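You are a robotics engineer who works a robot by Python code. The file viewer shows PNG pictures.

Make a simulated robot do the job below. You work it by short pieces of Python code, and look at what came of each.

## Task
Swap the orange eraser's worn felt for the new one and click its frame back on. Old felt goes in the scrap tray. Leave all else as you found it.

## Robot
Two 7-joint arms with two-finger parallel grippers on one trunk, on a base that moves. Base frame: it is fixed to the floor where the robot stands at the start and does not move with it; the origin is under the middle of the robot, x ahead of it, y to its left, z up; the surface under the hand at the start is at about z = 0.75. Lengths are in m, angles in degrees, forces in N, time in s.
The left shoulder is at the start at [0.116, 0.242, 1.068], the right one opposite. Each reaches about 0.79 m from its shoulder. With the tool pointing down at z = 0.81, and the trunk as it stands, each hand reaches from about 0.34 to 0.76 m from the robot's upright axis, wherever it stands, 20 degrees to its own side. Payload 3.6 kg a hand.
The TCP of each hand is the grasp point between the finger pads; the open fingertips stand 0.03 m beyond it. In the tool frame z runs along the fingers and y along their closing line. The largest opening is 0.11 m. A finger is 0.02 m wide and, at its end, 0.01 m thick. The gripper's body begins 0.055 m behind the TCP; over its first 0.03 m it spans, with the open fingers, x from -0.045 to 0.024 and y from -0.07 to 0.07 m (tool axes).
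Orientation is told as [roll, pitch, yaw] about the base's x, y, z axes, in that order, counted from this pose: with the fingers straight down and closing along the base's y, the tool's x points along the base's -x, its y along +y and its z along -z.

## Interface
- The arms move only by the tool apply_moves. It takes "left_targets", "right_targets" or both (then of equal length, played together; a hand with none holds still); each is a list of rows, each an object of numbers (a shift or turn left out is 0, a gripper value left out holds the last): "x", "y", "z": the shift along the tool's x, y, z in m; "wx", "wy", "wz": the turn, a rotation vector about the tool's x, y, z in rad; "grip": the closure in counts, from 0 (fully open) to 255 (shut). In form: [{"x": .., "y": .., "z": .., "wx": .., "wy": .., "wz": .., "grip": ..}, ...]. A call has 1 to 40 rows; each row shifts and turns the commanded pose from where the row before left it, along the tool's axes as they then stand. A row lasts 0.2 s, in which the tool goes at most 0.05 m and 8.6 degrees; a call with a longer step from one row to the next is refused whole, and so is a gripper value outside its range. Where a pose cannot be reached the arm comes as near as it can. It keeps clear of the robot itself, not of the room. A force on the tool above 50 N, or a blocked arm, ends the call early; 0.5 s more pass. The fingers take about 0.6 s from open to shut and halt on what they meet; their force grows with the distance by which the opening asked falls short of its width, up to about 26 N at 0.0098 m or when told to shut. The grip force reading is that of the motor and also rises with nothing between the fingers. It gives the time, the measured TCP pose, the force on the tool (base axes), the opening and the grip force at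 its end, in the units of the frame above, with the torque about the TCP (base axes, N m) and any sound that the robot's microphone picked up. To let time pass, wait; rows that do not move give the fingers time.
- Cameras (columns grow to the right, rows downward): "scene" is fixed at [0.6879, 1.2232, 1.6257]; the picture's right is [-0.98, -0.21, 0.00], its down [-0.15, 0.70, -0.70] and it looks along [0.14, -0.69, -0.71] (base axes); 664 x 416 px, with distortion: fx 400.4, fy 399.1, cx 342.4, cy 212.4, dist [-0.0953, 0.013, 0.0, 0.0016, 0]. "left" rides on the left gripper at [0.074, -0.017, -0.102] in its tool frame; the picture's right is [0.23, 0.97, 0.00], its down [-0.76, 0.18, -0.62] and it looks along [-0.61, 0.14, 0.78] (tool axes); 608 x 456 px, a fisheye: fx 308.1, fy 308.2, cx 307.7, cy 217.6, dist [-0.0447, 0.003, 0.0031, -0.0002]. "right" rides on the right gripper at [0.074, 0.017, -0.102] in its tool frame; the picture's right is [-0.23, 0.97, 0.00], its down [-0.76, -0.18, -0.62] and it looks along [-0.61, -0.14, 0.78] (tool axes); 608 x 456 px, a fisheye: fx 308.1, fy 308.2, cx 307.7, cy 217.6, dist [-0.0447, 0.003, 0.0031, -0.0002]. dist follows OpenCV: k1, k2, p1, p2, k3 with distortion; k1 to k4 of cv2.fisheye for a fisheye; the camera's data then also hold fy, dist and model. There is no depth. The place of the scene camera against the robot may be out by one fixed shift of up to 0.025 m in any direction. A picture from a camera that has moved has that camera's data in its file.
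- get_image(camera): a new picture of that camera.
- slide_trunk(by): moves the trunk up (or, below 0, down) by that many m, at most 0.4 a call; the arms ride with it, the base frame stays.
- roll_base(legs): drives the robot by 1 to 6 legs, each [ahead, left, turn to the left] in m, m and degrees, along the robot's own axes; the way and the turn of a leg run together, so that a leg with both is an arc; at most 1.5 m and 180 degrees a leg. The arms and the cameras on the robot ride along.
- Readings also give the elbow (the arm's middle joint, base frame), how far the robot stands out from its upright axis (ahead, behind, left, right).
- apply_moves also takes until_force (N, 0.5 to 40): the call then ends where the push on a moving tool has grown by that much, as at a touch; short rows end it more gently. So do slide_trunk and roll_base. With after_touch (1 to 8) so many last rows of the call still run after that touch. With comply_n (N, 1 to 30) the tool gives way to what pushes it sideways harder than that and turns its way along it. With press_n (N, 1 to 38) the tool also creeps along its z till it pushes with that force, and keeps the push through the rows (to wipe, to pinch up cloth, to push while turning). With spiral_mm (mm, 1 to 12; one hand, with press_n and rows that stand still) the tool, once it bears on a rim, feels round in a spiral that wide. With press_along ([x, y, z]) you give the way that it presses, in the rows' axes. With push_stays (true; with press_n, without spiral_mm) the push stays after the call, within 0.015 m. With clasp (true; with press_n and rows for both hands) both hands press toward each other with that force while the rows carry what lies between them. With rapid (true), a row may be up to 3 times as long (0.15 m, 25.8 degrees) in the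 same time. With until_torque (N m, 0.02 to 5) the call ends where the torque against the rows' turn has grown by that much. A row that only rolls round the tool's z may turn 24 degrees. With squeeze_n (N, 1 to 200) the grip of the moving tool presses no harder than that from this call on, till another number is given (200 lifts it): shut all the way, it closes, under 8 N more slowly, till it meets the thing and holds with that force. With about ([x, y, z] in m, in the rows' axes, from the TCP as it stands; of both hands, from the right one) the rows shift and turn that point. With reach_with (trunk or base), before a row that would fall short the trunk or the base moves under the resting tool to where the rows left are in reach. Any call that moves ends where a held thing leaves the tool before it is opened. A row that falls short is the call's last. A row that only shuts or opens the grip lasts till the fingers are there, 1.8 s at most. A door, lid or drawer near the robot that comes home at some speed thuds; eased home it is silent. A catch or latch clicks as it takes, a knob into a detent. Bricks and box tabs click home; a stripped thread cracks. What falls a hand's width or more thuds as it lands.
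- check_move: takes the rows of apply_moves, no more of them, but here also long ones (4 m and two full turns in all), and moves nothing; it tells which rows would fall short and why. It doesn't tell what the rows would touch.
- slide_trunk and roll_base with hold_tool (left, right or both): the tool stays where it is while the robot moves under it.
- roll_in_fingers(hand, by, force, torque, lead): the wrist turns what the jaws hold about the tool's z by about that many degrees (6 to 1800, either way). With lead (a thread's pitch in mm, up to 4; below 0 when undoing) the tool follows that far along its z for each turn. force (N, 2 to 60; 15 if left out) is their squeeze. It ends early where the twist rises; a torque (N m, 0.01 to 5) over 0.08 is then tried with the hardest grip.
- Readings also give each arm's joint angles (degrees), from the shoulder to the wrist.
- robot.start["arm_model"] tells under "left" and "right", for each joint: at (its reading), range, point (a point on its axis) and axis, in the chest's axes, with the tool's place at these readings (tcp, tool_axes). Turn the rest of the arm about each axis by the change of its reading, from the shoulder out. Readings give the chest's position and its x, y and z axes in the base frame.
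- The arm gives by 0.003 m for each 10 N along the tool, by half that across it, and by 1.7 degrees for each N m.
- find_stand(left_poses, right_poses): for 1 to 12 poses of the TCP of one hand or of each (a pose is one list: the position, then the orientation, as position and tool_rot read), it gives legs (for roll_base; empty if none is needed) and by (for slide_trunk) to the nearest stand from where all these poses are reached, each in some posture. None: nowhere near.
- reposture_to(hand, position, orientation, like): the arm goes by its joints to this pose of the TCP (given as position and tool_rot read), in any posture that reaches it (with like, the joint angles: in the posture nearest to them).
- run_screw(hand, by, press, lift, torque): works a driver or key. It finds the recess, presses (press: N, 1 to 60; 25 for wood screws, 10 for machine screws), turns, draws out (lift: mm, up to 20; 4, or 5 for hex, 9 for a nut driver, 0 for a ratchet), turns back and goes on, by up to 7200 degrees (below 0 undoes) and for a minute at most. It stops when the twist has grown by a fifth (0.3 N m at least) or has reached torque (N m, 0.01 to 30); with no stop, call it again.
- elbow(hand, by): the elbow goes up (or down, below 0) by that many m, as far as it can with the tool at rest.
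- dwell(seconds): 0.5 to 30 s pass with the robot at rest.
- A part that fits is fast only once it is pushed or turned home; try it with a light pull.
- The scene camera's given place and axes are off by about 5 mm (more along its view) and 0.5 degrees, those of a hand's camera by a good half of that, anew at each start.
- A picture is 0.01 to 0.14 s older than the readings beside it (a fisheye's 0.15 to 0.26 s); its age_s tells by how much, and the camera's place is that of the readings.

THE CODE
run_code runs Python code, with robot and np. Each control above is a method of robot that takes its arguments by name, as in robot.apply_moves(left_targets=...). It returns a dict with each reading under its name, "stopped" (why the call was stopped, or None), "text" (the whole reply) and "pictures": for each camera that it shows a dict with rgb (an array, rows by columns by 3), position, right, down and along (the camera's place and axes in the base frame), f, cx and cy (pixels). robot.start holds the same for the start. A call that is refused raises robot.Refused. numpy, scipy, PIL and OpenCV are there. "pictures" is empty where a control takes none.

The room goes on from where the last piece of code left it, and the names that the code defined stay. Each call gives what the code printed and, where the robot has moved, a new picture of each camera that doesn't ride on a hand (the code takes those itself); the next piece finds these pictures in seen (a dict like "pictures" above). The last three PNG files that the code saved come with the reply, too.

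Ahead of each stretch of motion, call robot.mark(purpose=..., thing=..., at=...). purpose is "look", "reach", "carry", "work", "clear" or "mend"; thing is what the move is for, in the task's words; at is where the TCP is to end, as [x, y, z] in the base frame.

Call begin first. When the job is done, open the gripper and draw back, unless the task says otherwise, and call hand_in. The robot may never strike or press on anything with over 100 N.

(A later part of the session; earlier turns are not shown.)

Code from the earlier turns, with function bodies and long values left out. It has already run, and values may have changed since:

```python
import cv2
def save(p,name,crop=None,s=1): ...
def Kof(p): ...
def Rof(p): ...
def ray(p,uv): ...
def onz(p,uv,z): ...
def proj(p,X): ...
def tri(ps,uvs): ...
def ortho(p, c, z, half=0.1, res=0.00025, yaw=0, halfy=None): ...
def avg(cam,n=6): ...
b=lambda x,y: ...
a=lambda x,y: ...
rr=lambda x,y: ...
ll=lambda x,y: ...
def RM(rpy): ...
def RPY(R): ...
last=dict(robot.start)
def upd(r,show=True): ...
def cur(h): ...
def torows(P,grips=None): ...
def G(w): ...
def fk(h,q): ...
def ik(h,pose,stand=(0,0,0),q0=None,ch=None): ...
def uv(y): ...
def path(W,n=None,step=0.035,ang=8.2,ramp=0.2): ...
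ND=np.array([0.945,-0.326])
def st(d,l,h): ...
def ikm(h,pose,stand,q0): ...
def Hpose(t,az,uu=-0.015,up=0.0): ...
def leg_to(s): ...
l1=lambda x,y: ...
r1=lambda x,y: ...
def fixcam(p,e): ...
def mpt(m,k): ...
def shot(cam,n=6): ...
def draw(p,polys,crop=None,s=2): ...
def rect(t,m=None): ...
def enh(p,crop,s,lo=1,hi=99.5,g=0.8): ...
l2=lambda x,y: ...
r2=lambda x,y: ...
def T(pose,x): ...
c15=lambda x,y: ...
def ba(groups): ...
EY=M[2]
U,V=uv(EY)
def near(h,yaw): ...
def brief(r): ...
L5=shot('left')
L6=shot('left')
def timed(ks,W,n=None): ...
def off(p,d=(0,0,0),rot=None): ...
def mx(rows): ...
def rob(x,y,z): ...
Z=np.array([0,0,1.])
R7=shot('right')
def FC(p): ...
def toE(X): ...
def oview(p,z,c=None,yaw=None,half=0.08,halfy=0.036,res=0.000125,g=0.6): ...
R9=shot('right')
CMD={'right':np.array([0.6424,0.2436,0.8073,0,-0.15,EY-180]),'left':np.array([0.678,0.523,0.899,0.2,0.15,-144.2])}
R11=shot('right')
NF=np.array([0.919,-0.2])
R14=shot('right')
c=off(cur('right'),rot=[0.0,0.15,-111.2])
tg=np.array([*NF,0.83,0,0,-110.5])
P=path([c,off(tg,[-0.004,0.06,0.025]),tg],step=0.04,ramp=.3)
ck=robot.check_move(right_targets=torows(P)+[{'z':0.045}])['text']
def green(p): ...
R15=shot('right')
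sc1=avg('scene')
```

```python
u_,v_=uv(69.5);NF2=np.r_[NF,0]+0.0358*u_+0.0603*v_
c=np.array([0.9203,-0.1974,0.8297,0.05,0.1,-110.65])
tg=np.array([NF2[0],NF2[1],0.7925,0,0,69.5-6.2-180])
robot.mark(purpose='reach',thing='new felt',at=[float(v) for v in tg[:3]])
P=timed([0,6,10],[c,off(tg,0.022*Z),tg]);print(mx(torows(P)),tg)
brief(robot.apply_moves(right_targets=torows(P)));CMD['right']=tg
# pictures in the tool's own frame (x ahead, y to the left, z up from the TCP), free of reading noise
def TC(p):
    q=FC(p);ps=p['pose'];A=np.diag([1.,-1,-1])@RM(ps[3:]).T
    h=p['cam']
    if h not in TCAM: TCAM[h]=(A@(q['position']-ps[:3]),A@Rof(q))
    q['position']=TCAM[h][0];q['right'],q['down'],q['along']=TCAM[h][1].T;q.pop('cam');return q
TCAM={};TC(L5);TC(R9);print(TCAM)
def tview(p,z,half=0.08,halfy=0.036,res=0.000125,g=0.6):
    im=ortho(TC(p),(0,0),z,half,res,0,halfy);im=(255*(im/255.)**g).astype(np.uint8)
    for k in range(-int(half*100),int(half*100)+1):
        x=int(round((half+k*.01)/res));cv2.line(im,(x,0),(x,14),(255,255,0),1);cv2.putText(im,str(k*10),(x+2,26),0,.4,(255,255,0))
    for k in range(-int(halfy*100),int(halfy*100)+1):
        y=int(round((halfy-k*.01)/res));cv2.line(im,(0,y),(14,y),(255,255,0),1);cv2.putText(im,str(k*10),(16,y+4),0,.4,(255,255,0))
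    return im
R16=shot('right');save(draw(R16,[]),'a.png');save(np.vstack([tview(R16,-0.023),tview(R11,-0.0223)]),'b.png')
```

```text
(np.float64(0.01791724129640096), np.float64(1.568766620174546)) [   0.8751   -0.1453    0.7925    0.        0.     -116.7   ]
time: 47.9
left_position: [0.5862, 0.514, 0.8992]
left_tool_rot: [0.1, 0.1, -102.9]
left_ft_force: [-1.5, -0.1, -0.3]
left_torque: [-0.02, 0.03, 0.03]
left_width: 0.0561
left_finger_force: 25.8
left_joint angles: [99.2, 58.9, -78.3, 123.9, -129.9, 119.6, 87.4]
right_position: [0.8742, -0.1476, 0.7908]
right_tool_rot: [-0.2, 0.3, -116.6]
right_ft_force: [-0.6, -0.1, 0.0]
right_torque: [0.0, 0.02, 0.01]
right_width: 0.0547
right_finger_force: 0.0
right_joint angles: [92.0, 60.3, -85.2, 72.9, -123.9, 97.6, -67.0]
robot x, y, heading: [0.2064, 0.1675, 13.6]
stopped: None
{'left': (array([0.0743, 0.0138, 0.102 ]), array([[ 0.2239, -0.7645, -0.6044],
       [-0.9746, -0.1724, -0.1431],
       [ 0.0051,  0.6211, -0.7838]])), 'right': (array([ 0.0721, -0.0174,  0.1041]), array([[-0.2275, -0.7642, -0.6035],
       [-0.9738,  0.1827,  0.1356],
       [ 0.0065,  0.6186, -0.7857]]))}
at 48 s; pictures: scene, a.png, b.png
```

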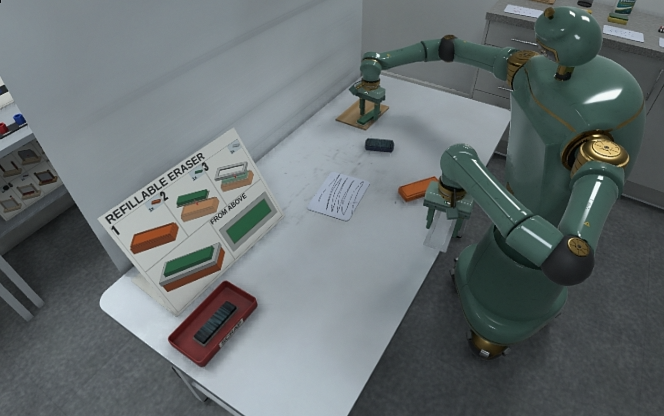

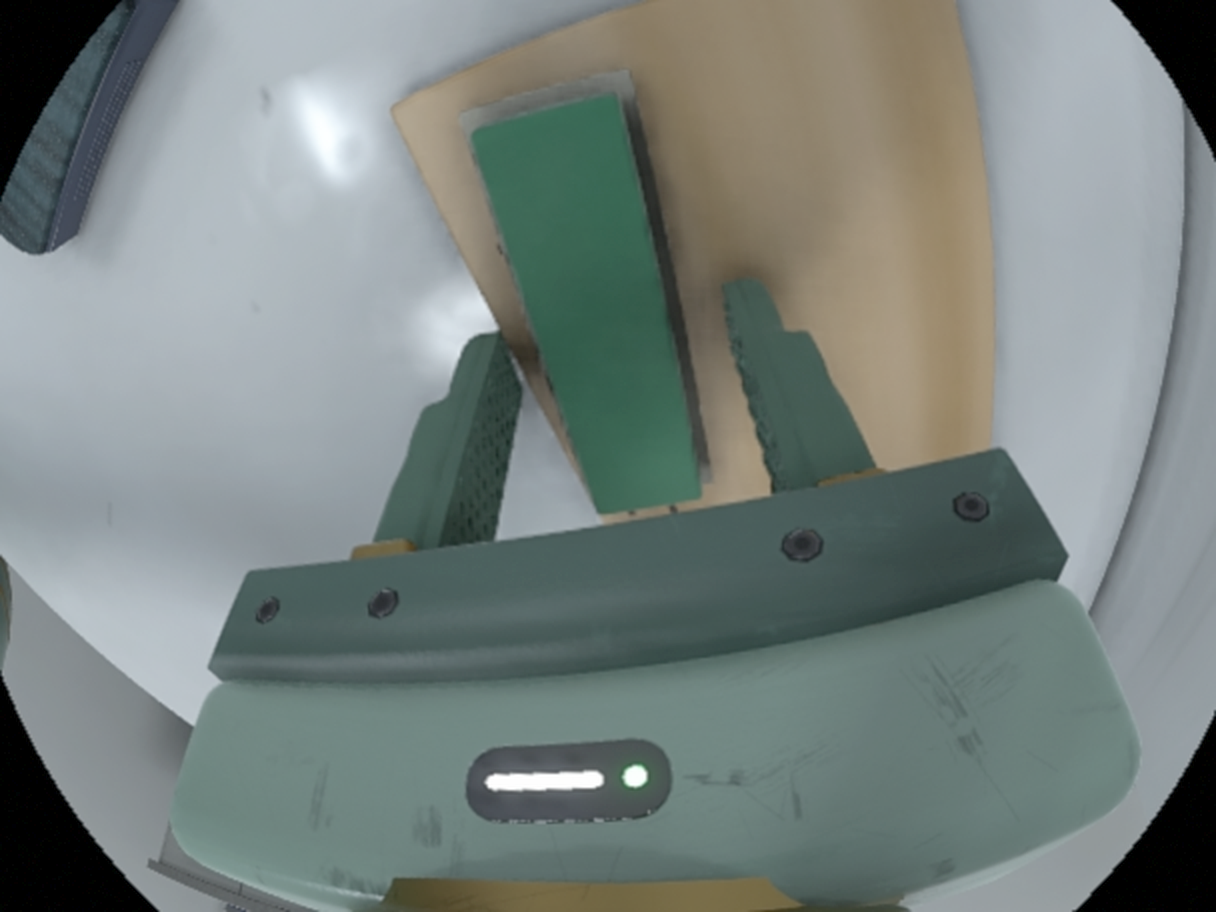

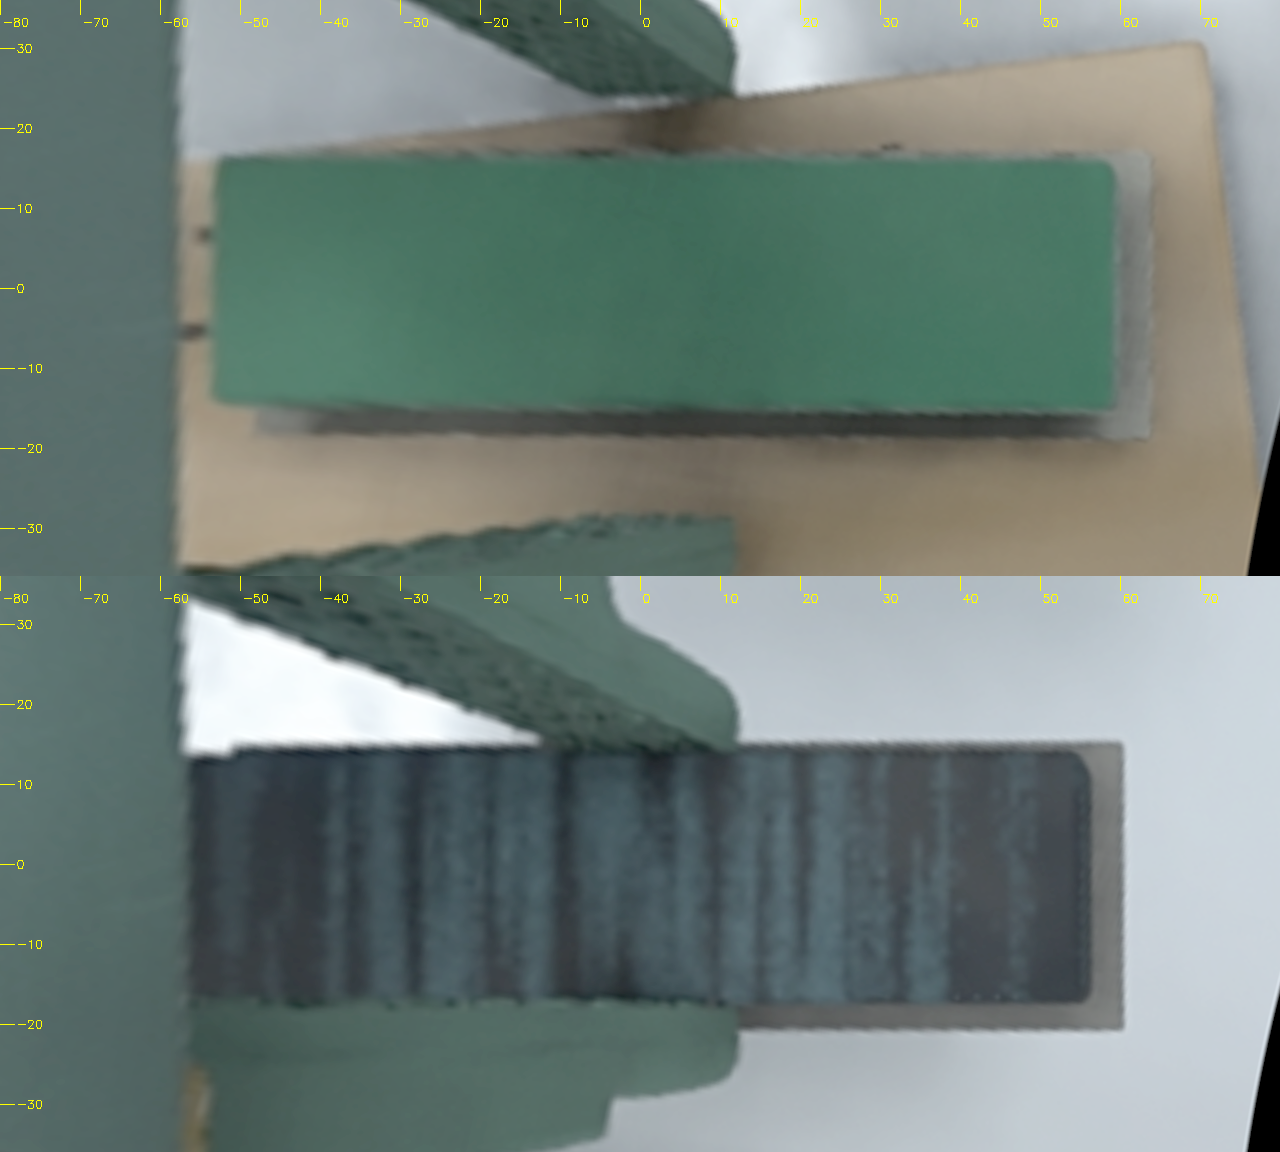

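```python
brief(robot.apply_moves(right_targets=[{'grip':255}],squeeze_n=16))
if 0.028<last['right_width']<0.036:
    c=CMD['right'];c[3:]=[-0.1,0.15,-116.65]
    tg=np.array([*(np.array([0.6424,0.2436])-0.003*U[:2]),0.821,0,0,EY-180])
    robot.mark(purpose='carry',thing='new felt into the orange eraser',at=[float(tg[0]),float(tg[1]),0.808])
    mid=(c+tg)/2;mid[2]=0.865
    P=path([c,off(c,[-0.004,0.007,0.04]),mid,off(tg,[0.005,-0.008,0.025]),tg],step=0.036,ramp=.25)
    ck=robot.check_move(right_targets=torows(P))['text'];print(ck,tg,len(P))
    if ck.startswith('every'):
        brief(robot.apply_moves(right_targets=torows(P)+[{'x':0.0}]));CMD['right']=tg
R17=shot('right');save(draw(R17,[]),'a.png');save(np.vstack([tview(R17,-0.0335),tview(R17,-0.046)]),'b.png');save(tview(R9,-0.0323),'c.png')
```

```text
time: 49.3
left_position: [0.586, 0.5141, 0.8993]
left_tool_rot: [0.2, 0.1, -102.9]
left_ft_force: [0.0, 0.1, 0.0]
left_mean force: [0.1, 0.04, -0.22]
left_torque: [0.03, 0.02, -0.01]
left_width: 0.0561
left_finger_force: 25.8
left_joint angles: [99.2, 58.9, -78.3, 123.9, -129.9, 119.6, 87.4]
right_position: [0.8737, -0.1477, 0.7926]
right_tool_rot: [-0.3, 0.2, -116.7]
right_ft_force: [-1.4, 0.1, 2.1]
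right_mean force: [-0.27, 0.09, 0.2]
right_torque: [-0.02, -0.03, -0.01]
right_width: 0.0317
right_finger_force: 15.3
right_joint angles: [92.0, 60.0, -85.2, 72.4, -123.8, 97.8, -67.3]
robot x, y, heading: [0.2063, 0.1675, 13.6]
stopped: None
every row is in reach [   0.64      0.2418    0.821     0.        0.     -144.303 ] 19
time: 53.9
left_position: [0.5862, 0.5142, 0.8992]
left_tool_rot: [0.2, 0.1, -102.9]
left_ft_force: [-0.6, 0.0, 0.5]
left_torque: [0.01, -0.04, -0.02]
left_width: 0.0561
left_finger_force: 25.9
left_joint angles: [99.3, 58.9, -78.3, 123.9, -129.9, 119.6, 87.4]
right_position: [0.6384, 0.2407, 0.8213]
right_tool_rot: [0.1, -0.4, -144.4]
right_ft_force: [-0.6, -0.2, -0.8]
right_torque: [0.01, -0.04, -0.02]
right_width: 0.0317
right_finger_force: 15.3
right_joint angles: [89.5, 19.3, -83.4, 110.9, -144.0, 119.2, 27.5]
robot x, y, heading: [0.2064, 0.1675, 13.6]
stopped: None
at 54 s; pictures: scene, a.png, b.png, c.png
```

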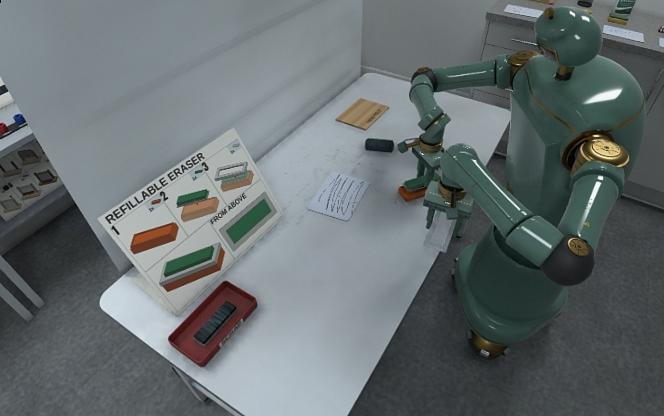

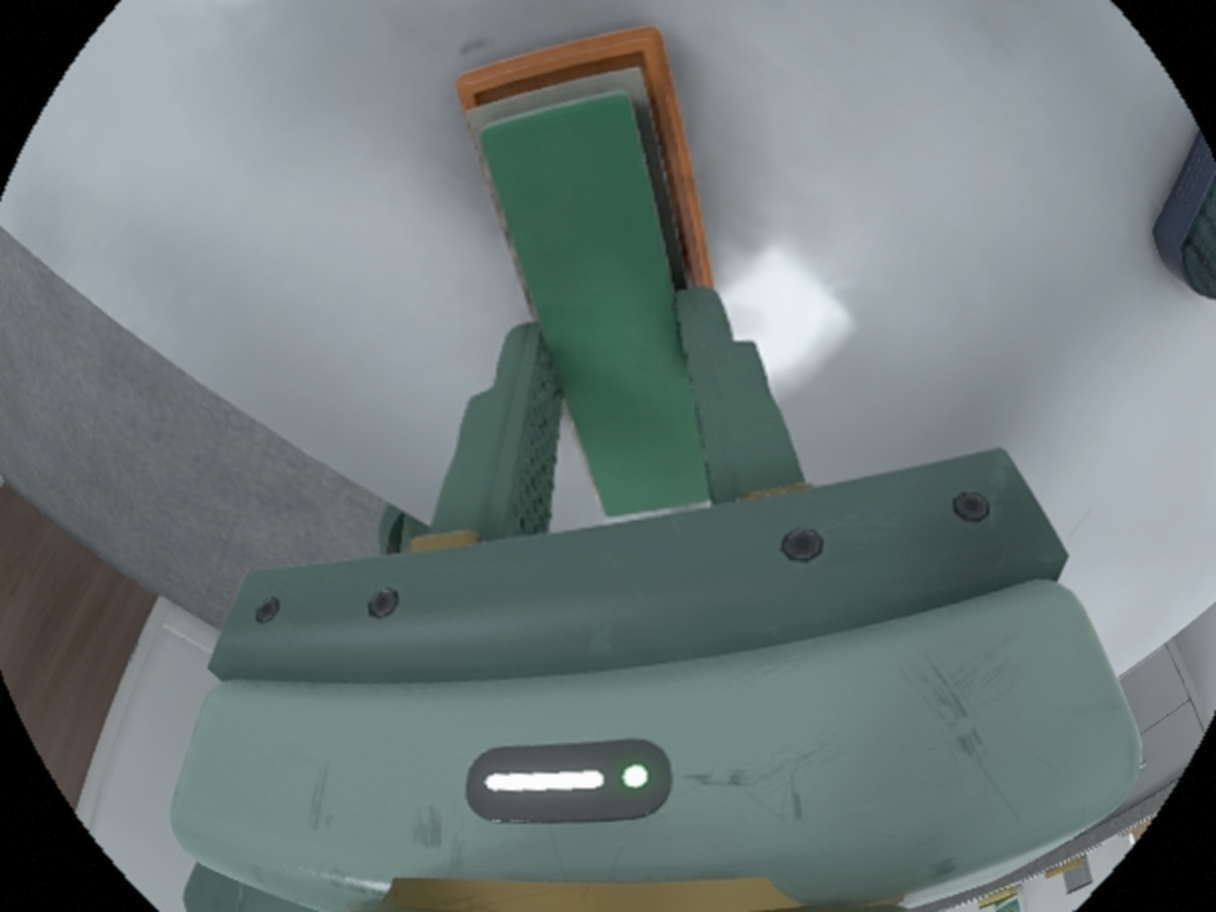

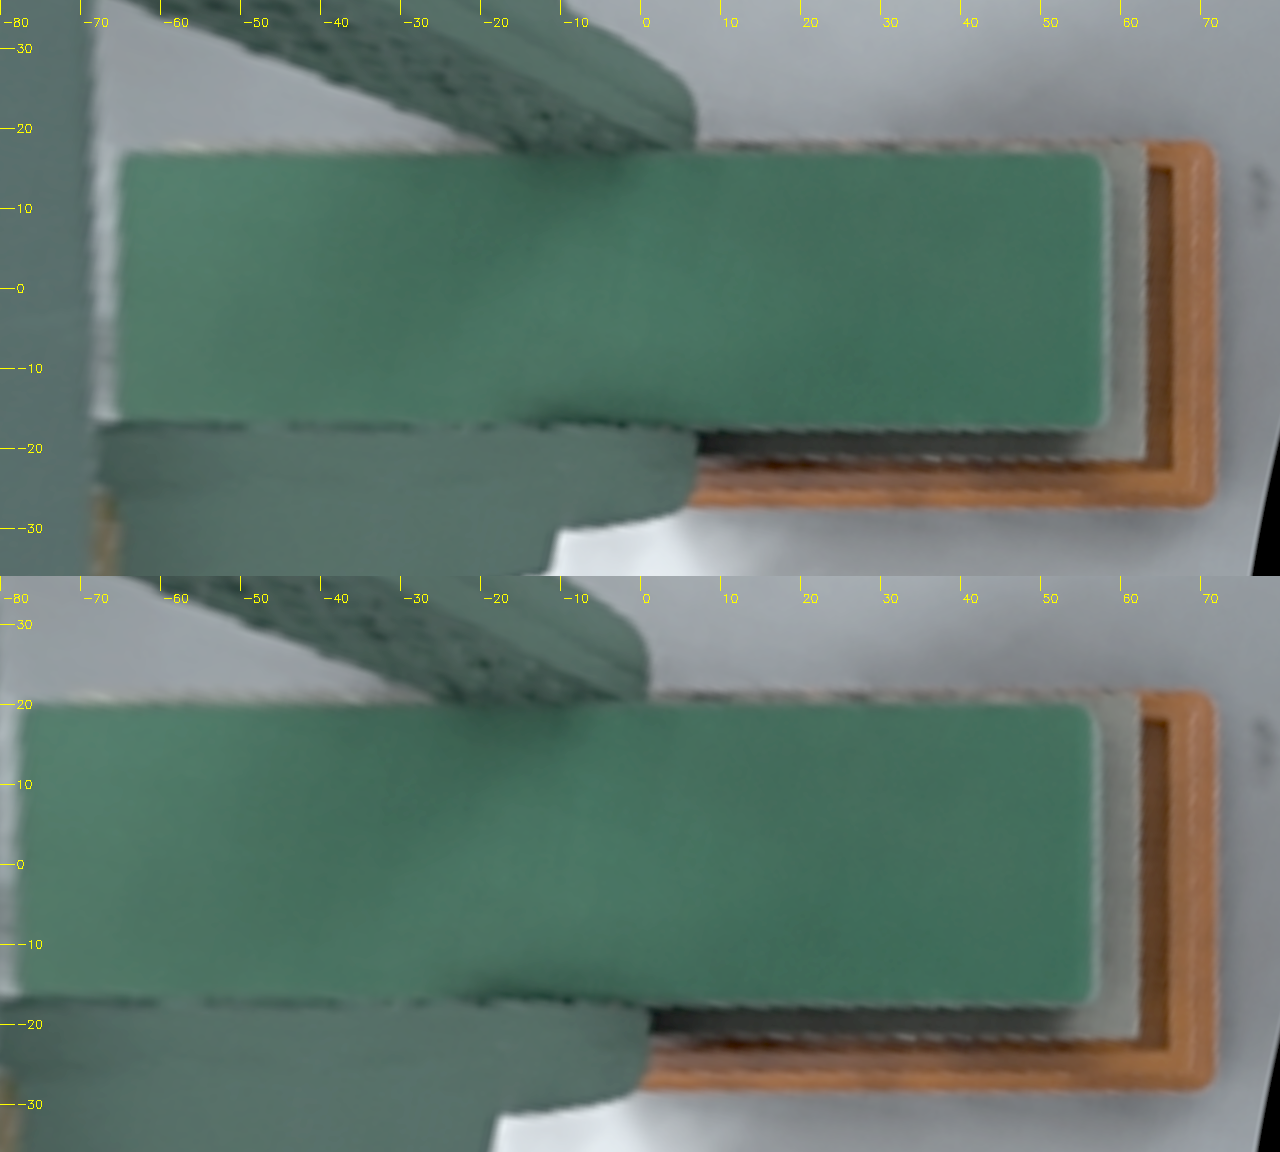

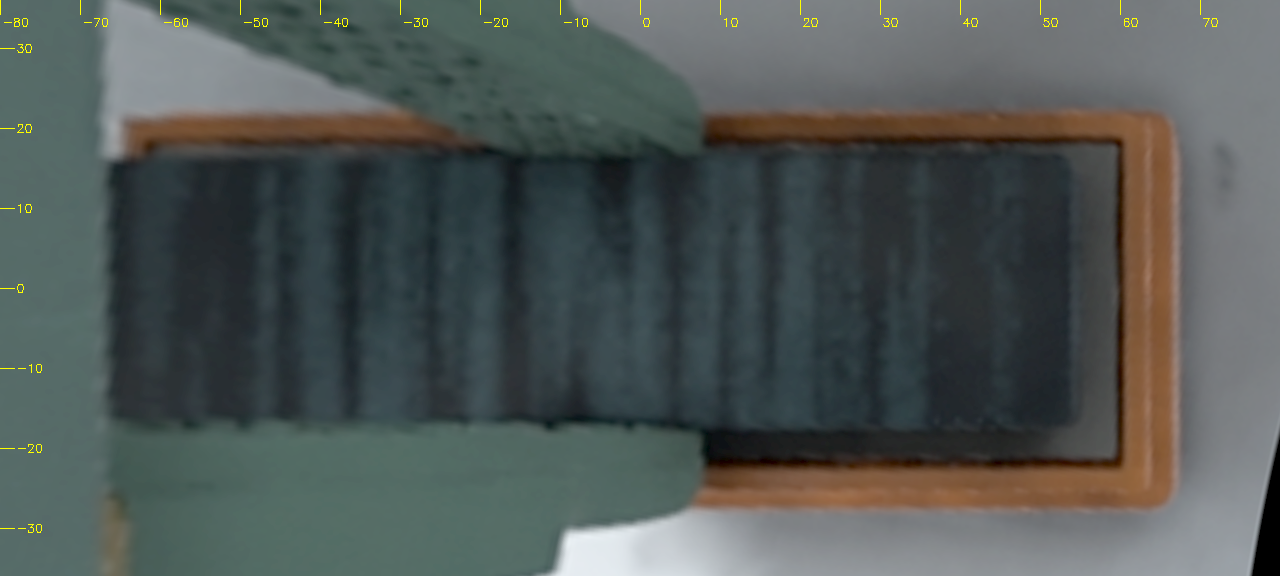

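```python
brief(robot.apply_moves(right_targets=[{'x':0.0011,'y':0.0004,'z':0.003},{'x':0.0011,'y':0.00035,'z':0.003}]))
R18=shot('right');save(np.vstack([tview(R18,-0.0335),tview(R18,-0.040)]),'b.png')
```

```text
time: 54.6
left_position: [0.5862, 0.5142, 0.8992]
left_tool_rot: [0.2, 0.1, -102.9]
left_ft_force: [-0.6, 0.6, -0.8]
left_torque: [-0.03, 0.02, 0.01]
left_width: 0.0561
left_finger_force: 26.1
left_joint angles: [99.3, 58.9, -78.3, 123.9, -129.9, 119.6, 87.4]
right_position: [0.6416, 0.2385, 0.816]
right_tool_rot: [0.1, -0.4, -144.4]
right_ft_force: [0.7, -0.6, 0.0]
right_torque: [0.0, -0.02, 0.01]
right_width: 0.0317
right_finger_force: 14.7
right_joint angles: [88.9, 19.5, -83.9, 110.3, -144.4, 118.4, 27.3]
robot x, y, heading: [0.2064, 0.1675, 13.6]
stopped: None
at 55 s; pictures: scene, b.png
```

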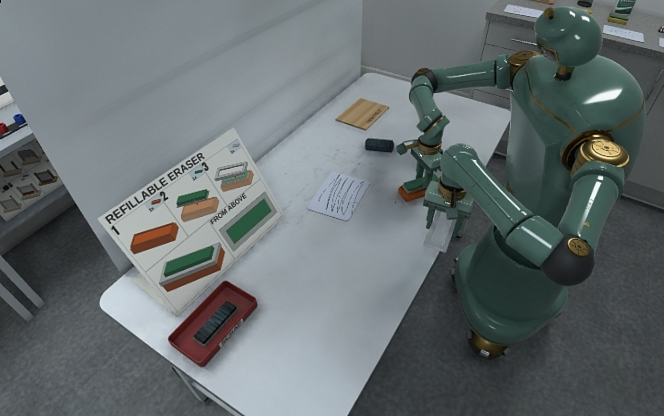

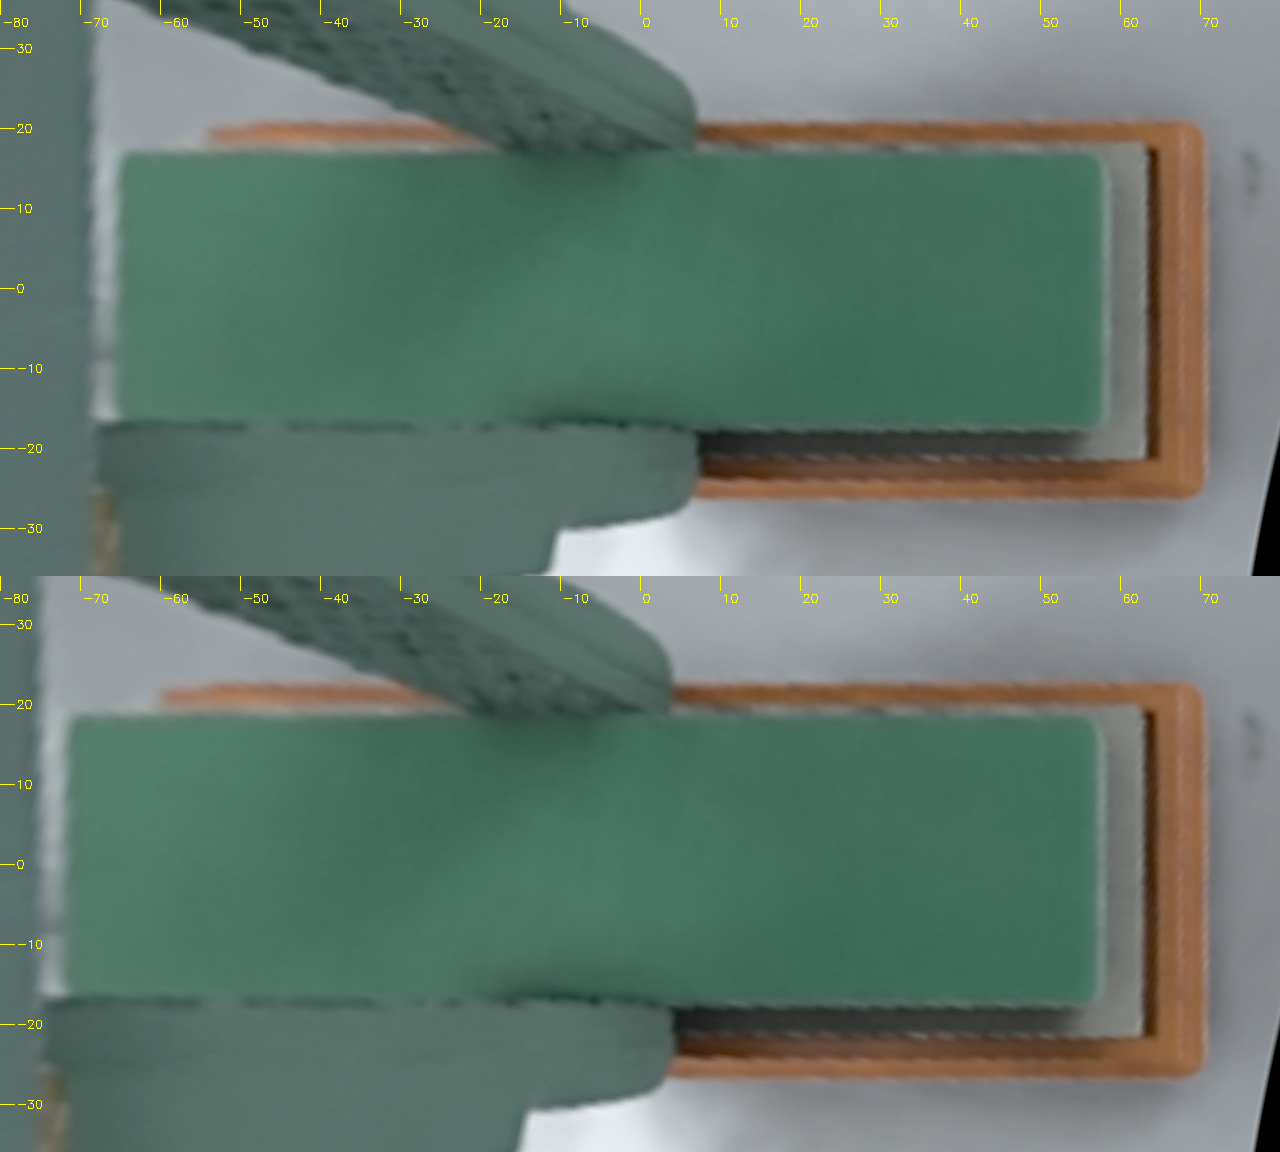

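```python
brief(robot.apply_moves(right_targets=[{'x':0.0005,'y':-0.0005,'z':0.002}]+[{'z':0.002}]*5,until_force=4))
R19=shot('right');save(np.vstack([tview(R19,-0.0335),tview(R9,-0.0323)]),'b.png');save(draw(R19,[]),'a.png')
```

```text
time: 56.3
left_position: [0.5846, 0.5143, 0.8973]
left_tool_rot: [0.2, 0.0, -102.9]
left_ft_force: [-0.6, -0.4, 0.0]
left_torque: [0.0, 0.0, 0.01]
left_width: 0.0561
left_finger_force: 25.9
left_joint angles: [99.3, 58.9, -78.3, 123.9, -129.9, 119.6, 87.4]
right_position: [0.6406, 0.2393, 0.8066]
right_tool_rot: [0.1, 0.1, -144.5]
right_ft_force: [0.1, 1.0, 1.8]
right_torque: [0.06, 0.05, 0.01]
right_width: 0.0317
right_finger_force: 14.9
right_joint angles: [87.9, 19.6, -84.3, 110.2, -145.2, 117.2, 27.8]
robot x, y, heading: [0.2064, 0.1675, 13.6]
stopped in row 6 (right hand): the force on the tool changed by as much as was asked; the commanded pose now lies on the row's line, as far along as the tool got
stopped: stopped in row 6 (right hand): the force on the tool changed by as much as was asked; the commanded pose now lies on the row's line, as far along as the tool got
at 56 s; pictures: scene, b.png, a.png
```

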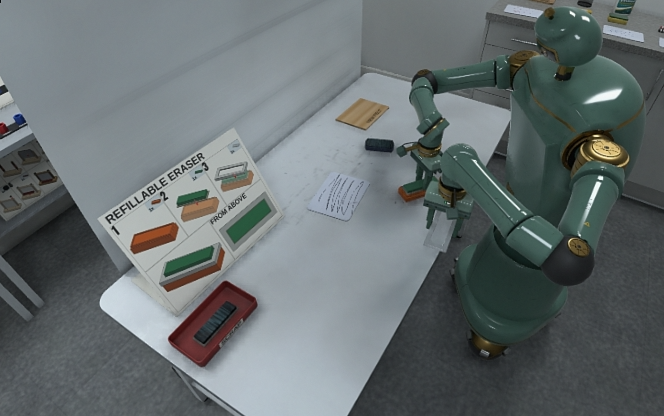

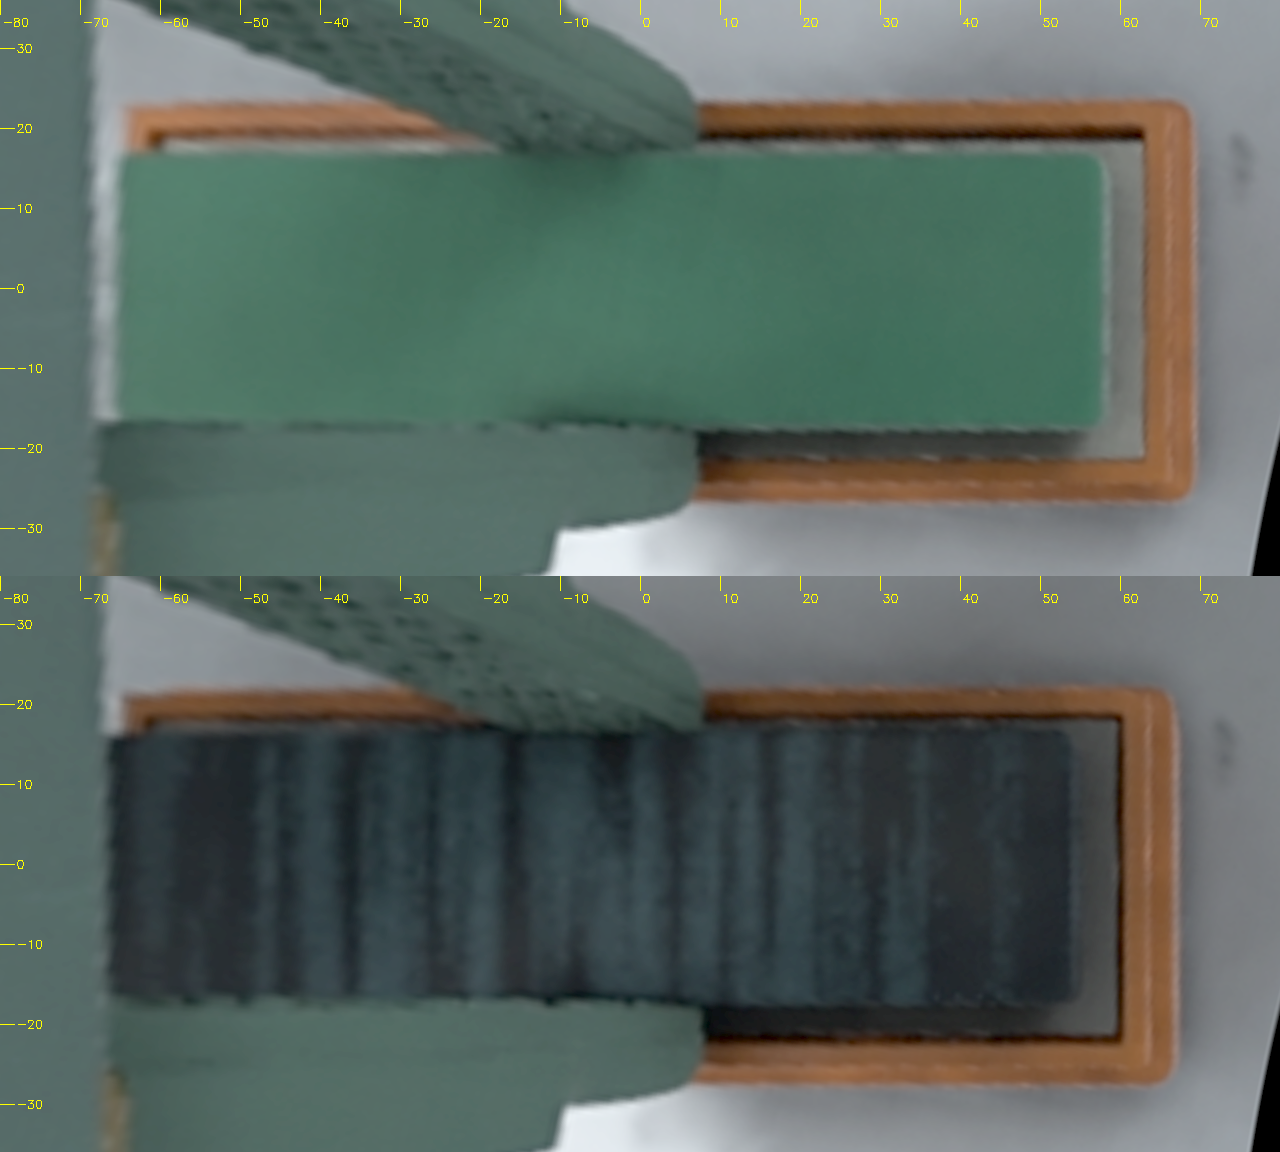

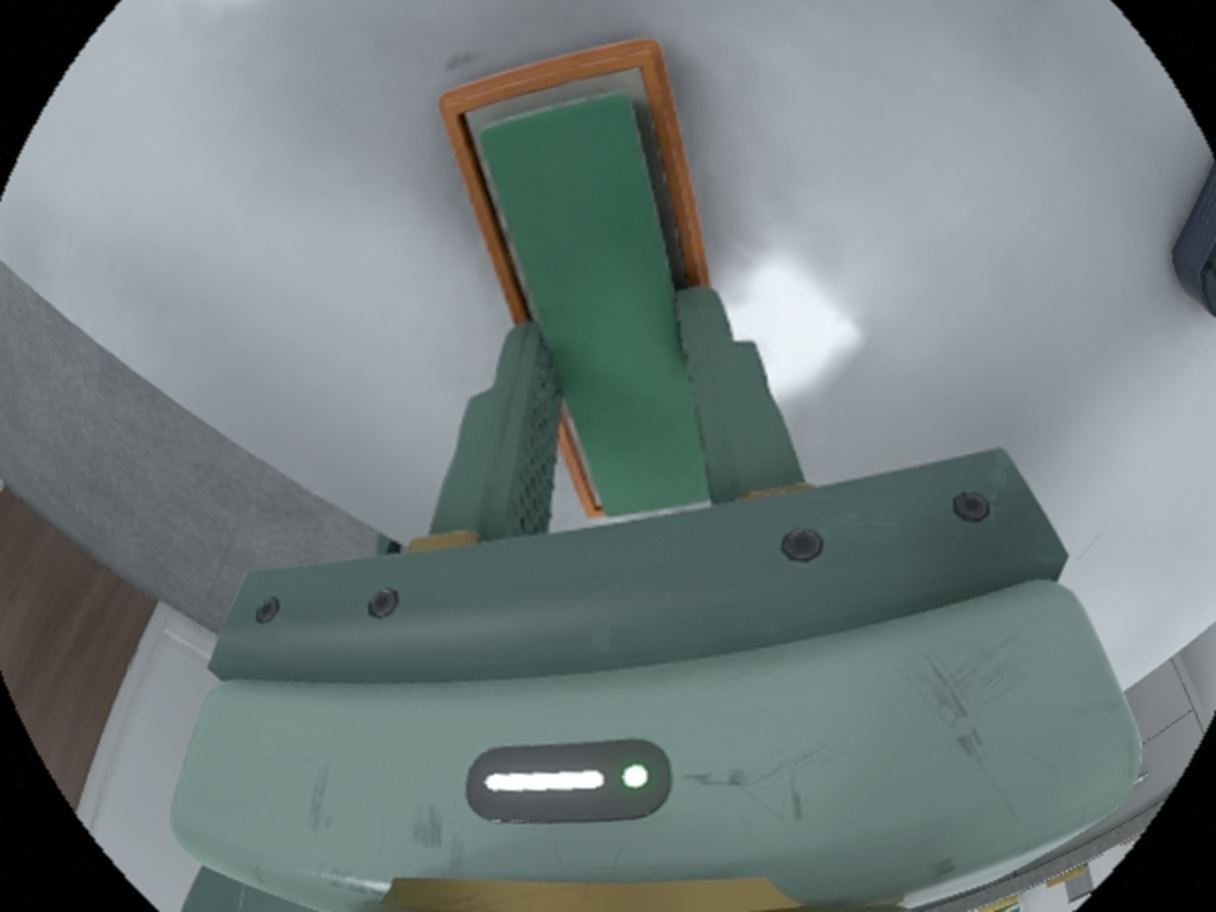

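```python
E=np.array([0.6424,0.2425]);E3=np.r_[E,0]
cr=np.array([0.6412,0.2395,0.8068,0.1,-0.1,-144.4]);pr=np.array([*(E3-0.02*U-0.26*V)[:2],0.88,0,0,-144.4])
robot.mark(purpose='clear',thing='new felt',at=[float(v) for v in pr[:3]])
brief(robot.apply_moves(right_targets=[{'grip':G(0.056)},{'z':-0.008},{'z':-0.016},{'z':-0.014}]))
R20=shot('right',3);save(np.vstack([tview(R20,-0.0685),tview(R7,-0.0675)]),'b.png');save(draw(R20,[]),'a.png')
```

```text
time: 57.7
left_position: [0.5846, 0.5143, 0.8974]
left_tool_rot: [0.2, 0.1, -102.9]
left_ft_force: [0.1, 0.8, 0.0]
left_torque: [-0.03, 0.0, 0.0]
left_width: 0.0561
left_finger_force: 25.7
left_joint angles: [99.3, 58.9, -78.3, 123.9, -129.9, 119.6, 87.4]
right_position: [0.6402, 0.2416, 0.8434]
right_tool_rot: [0.1, 0.2, -144.5]
right_ft_force: [-0.1, -0.3, -0.3]
right_torque: [-0.04, -0.01, 0.03]
right_width: 0.0558
right_finger_force: 0.0
right_joint angles: [92.2, 19.2, -82.3, 111.3, -142.0, 120.5, 27.4]
robot x, y, heading: [0.2064, 0.1675, 13.6]
stopped: None
at 58 s; pictures: scene, b.png, a.png
```

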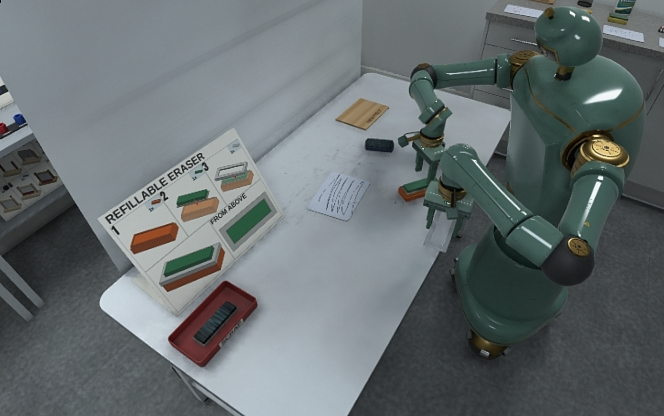

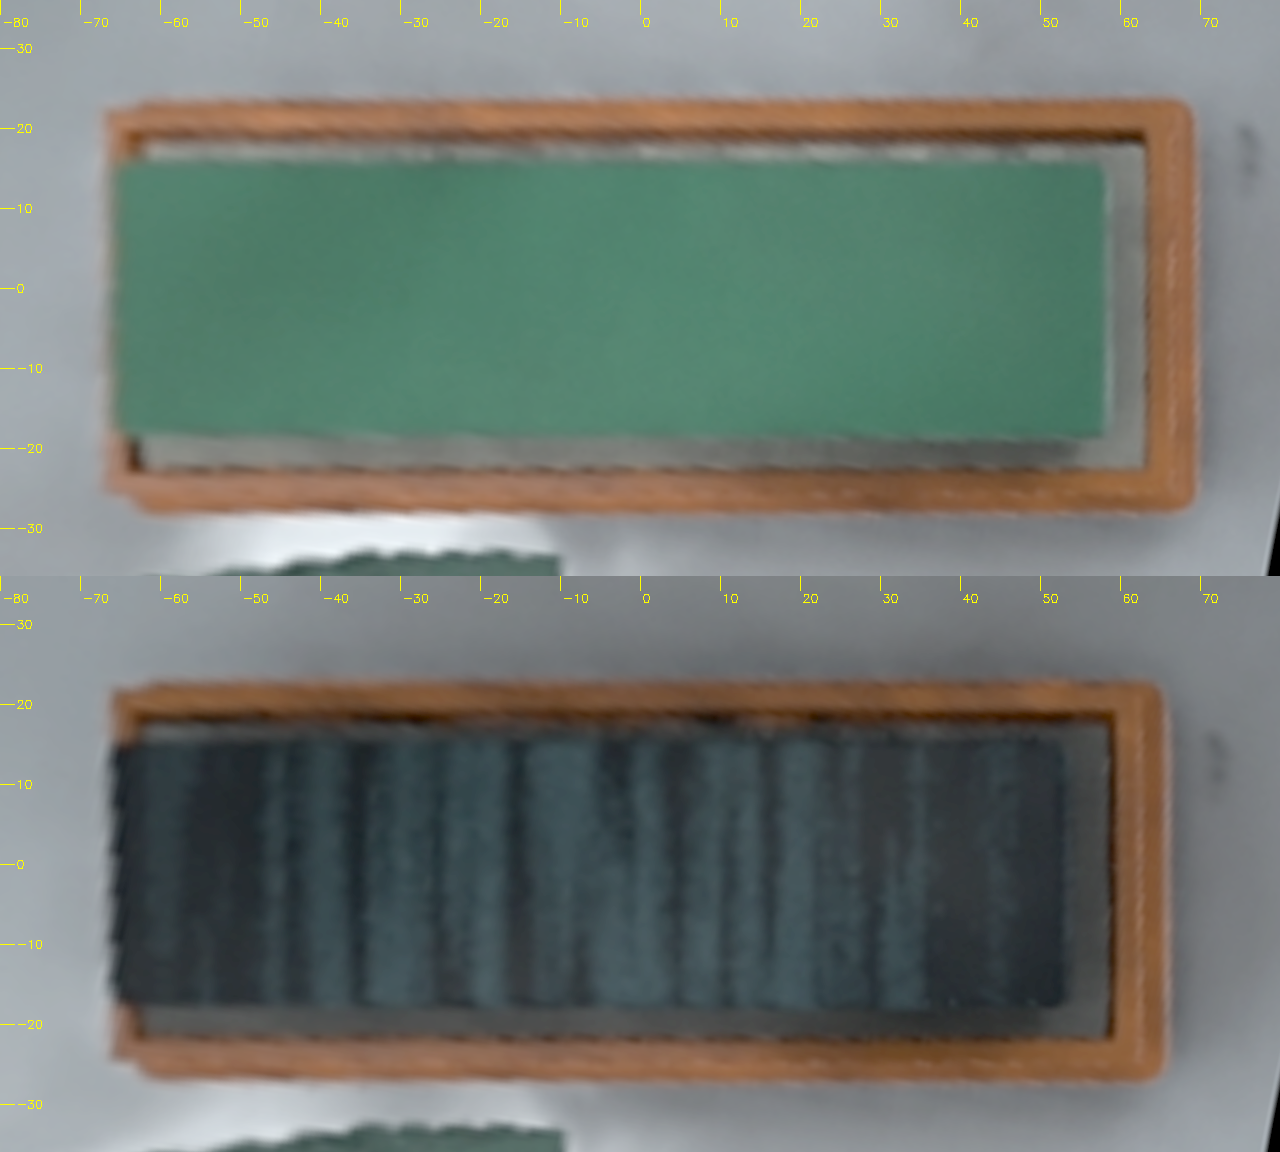

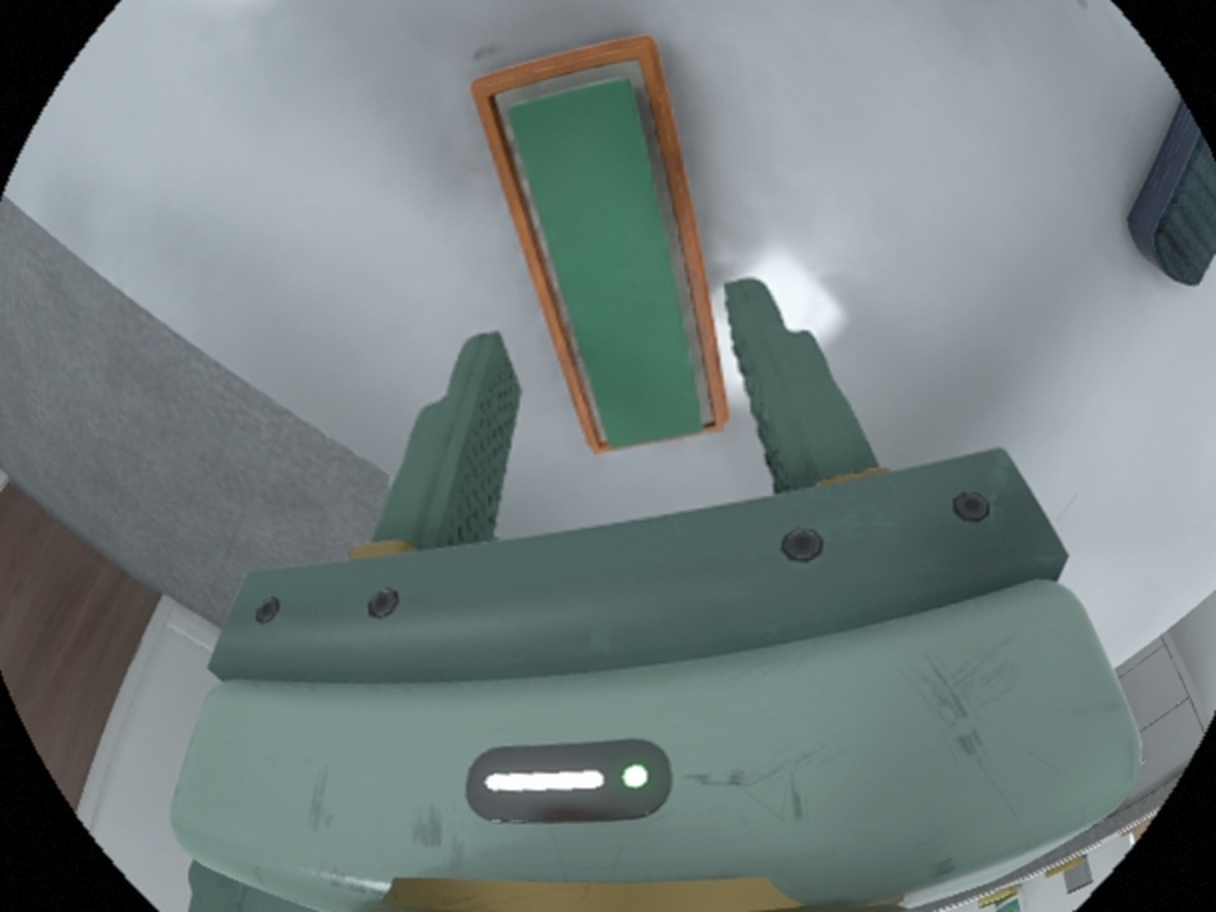

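```python
cr=np.array([0.6407,0.2405,0.844,0.1,0.0,-144.45])
cl=np.array([0.5855,0.5141,0.8986,0.15,0.08,-102.9])
FS=np.array([*(np.array([0.6427,0.2482,0.7984])-0.003*V),0.18,0.12,-144.3])
hov=off(FS,0.024*Z)
PR=timed([0,11],[cr,pr],16)
PL=timed([0,1,12,16],[cl,cl,off(hov,[-0.004,0.02,0.022],[0.18,0.12,-142]),hov])
rl,rr_=torows(PL),torows(PR);print(mx(rl),mx(rr_))
ck=robot.check_move(left_targets=rl,right_targets=rr_)['text'];print(ck)
robot.mark(purpose='carry',thing='frame onto the orange eraser',at=[float(v) for v in FS[:3]])
if ck.startswith('every'):
    brief(robot.apply_moves(left_targets=rl+[{'x':0.}],right_targets=rr_+[{'x':0.}]));print(hov)
    L21=shot('left');R21=shot('right')
    save(np.hstack([draw(L21,[],(150,0,450,300),3),draw(R21,[],(0,0,300,300),3)]),'a.png')
    save(np.vstack([tview(L21,-0.0202),tview(L21,-0.0374),tview(L21,-0.0474)]),'b.png')
    save(np.vstack([tview(L5,-0.0202),tview(L5,-0.0134),tview(L6,-0.0254)]),'c.png')
```

```text
(np.float64(0.03326235225093542), np.float64(5.096484235685261)) (np.float64(0.023857739689412707), np.float64(0.010163945350147197))
every row is in reach
time: 61.2
left_position: [0.6448, 0.2466, 0.8201]
left_tool_rot: [0.3, 0.2, -144.0]
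left_ft_force: [-0.2, -0.3, 0.0]
left_torque: [0.02, 0.01, 0.0]
left_width: 0.0561
left_finger_force: 25.7
left_joint angles: [95.3, 9.3, -89.5, 101.2, -136.2, 110.4, 78.3]
right_position: [0.7821, 0.0216, 0.8818]
right_tool_rot: [0.0, 0.1, -144.5]
right_ft_force: [-0.1, 0.0, -0.1]
right_torque: [-0.01, -0.01, 0.0]
right_width: 0.0558
right_finger_force: 0.1
right_joint angles: [100.2, 54.7, -82.3, 105.5, -130.4, 115.2, -9.7]
robot x, y, heading: [0.2064, 0.1675, 13.6]
stopped: None
[   0.6445    0.2458    0.8224    0.18      0.12   -144.3   ]
at 61 s; pictures: scene, a.png, b.png, c.png
```

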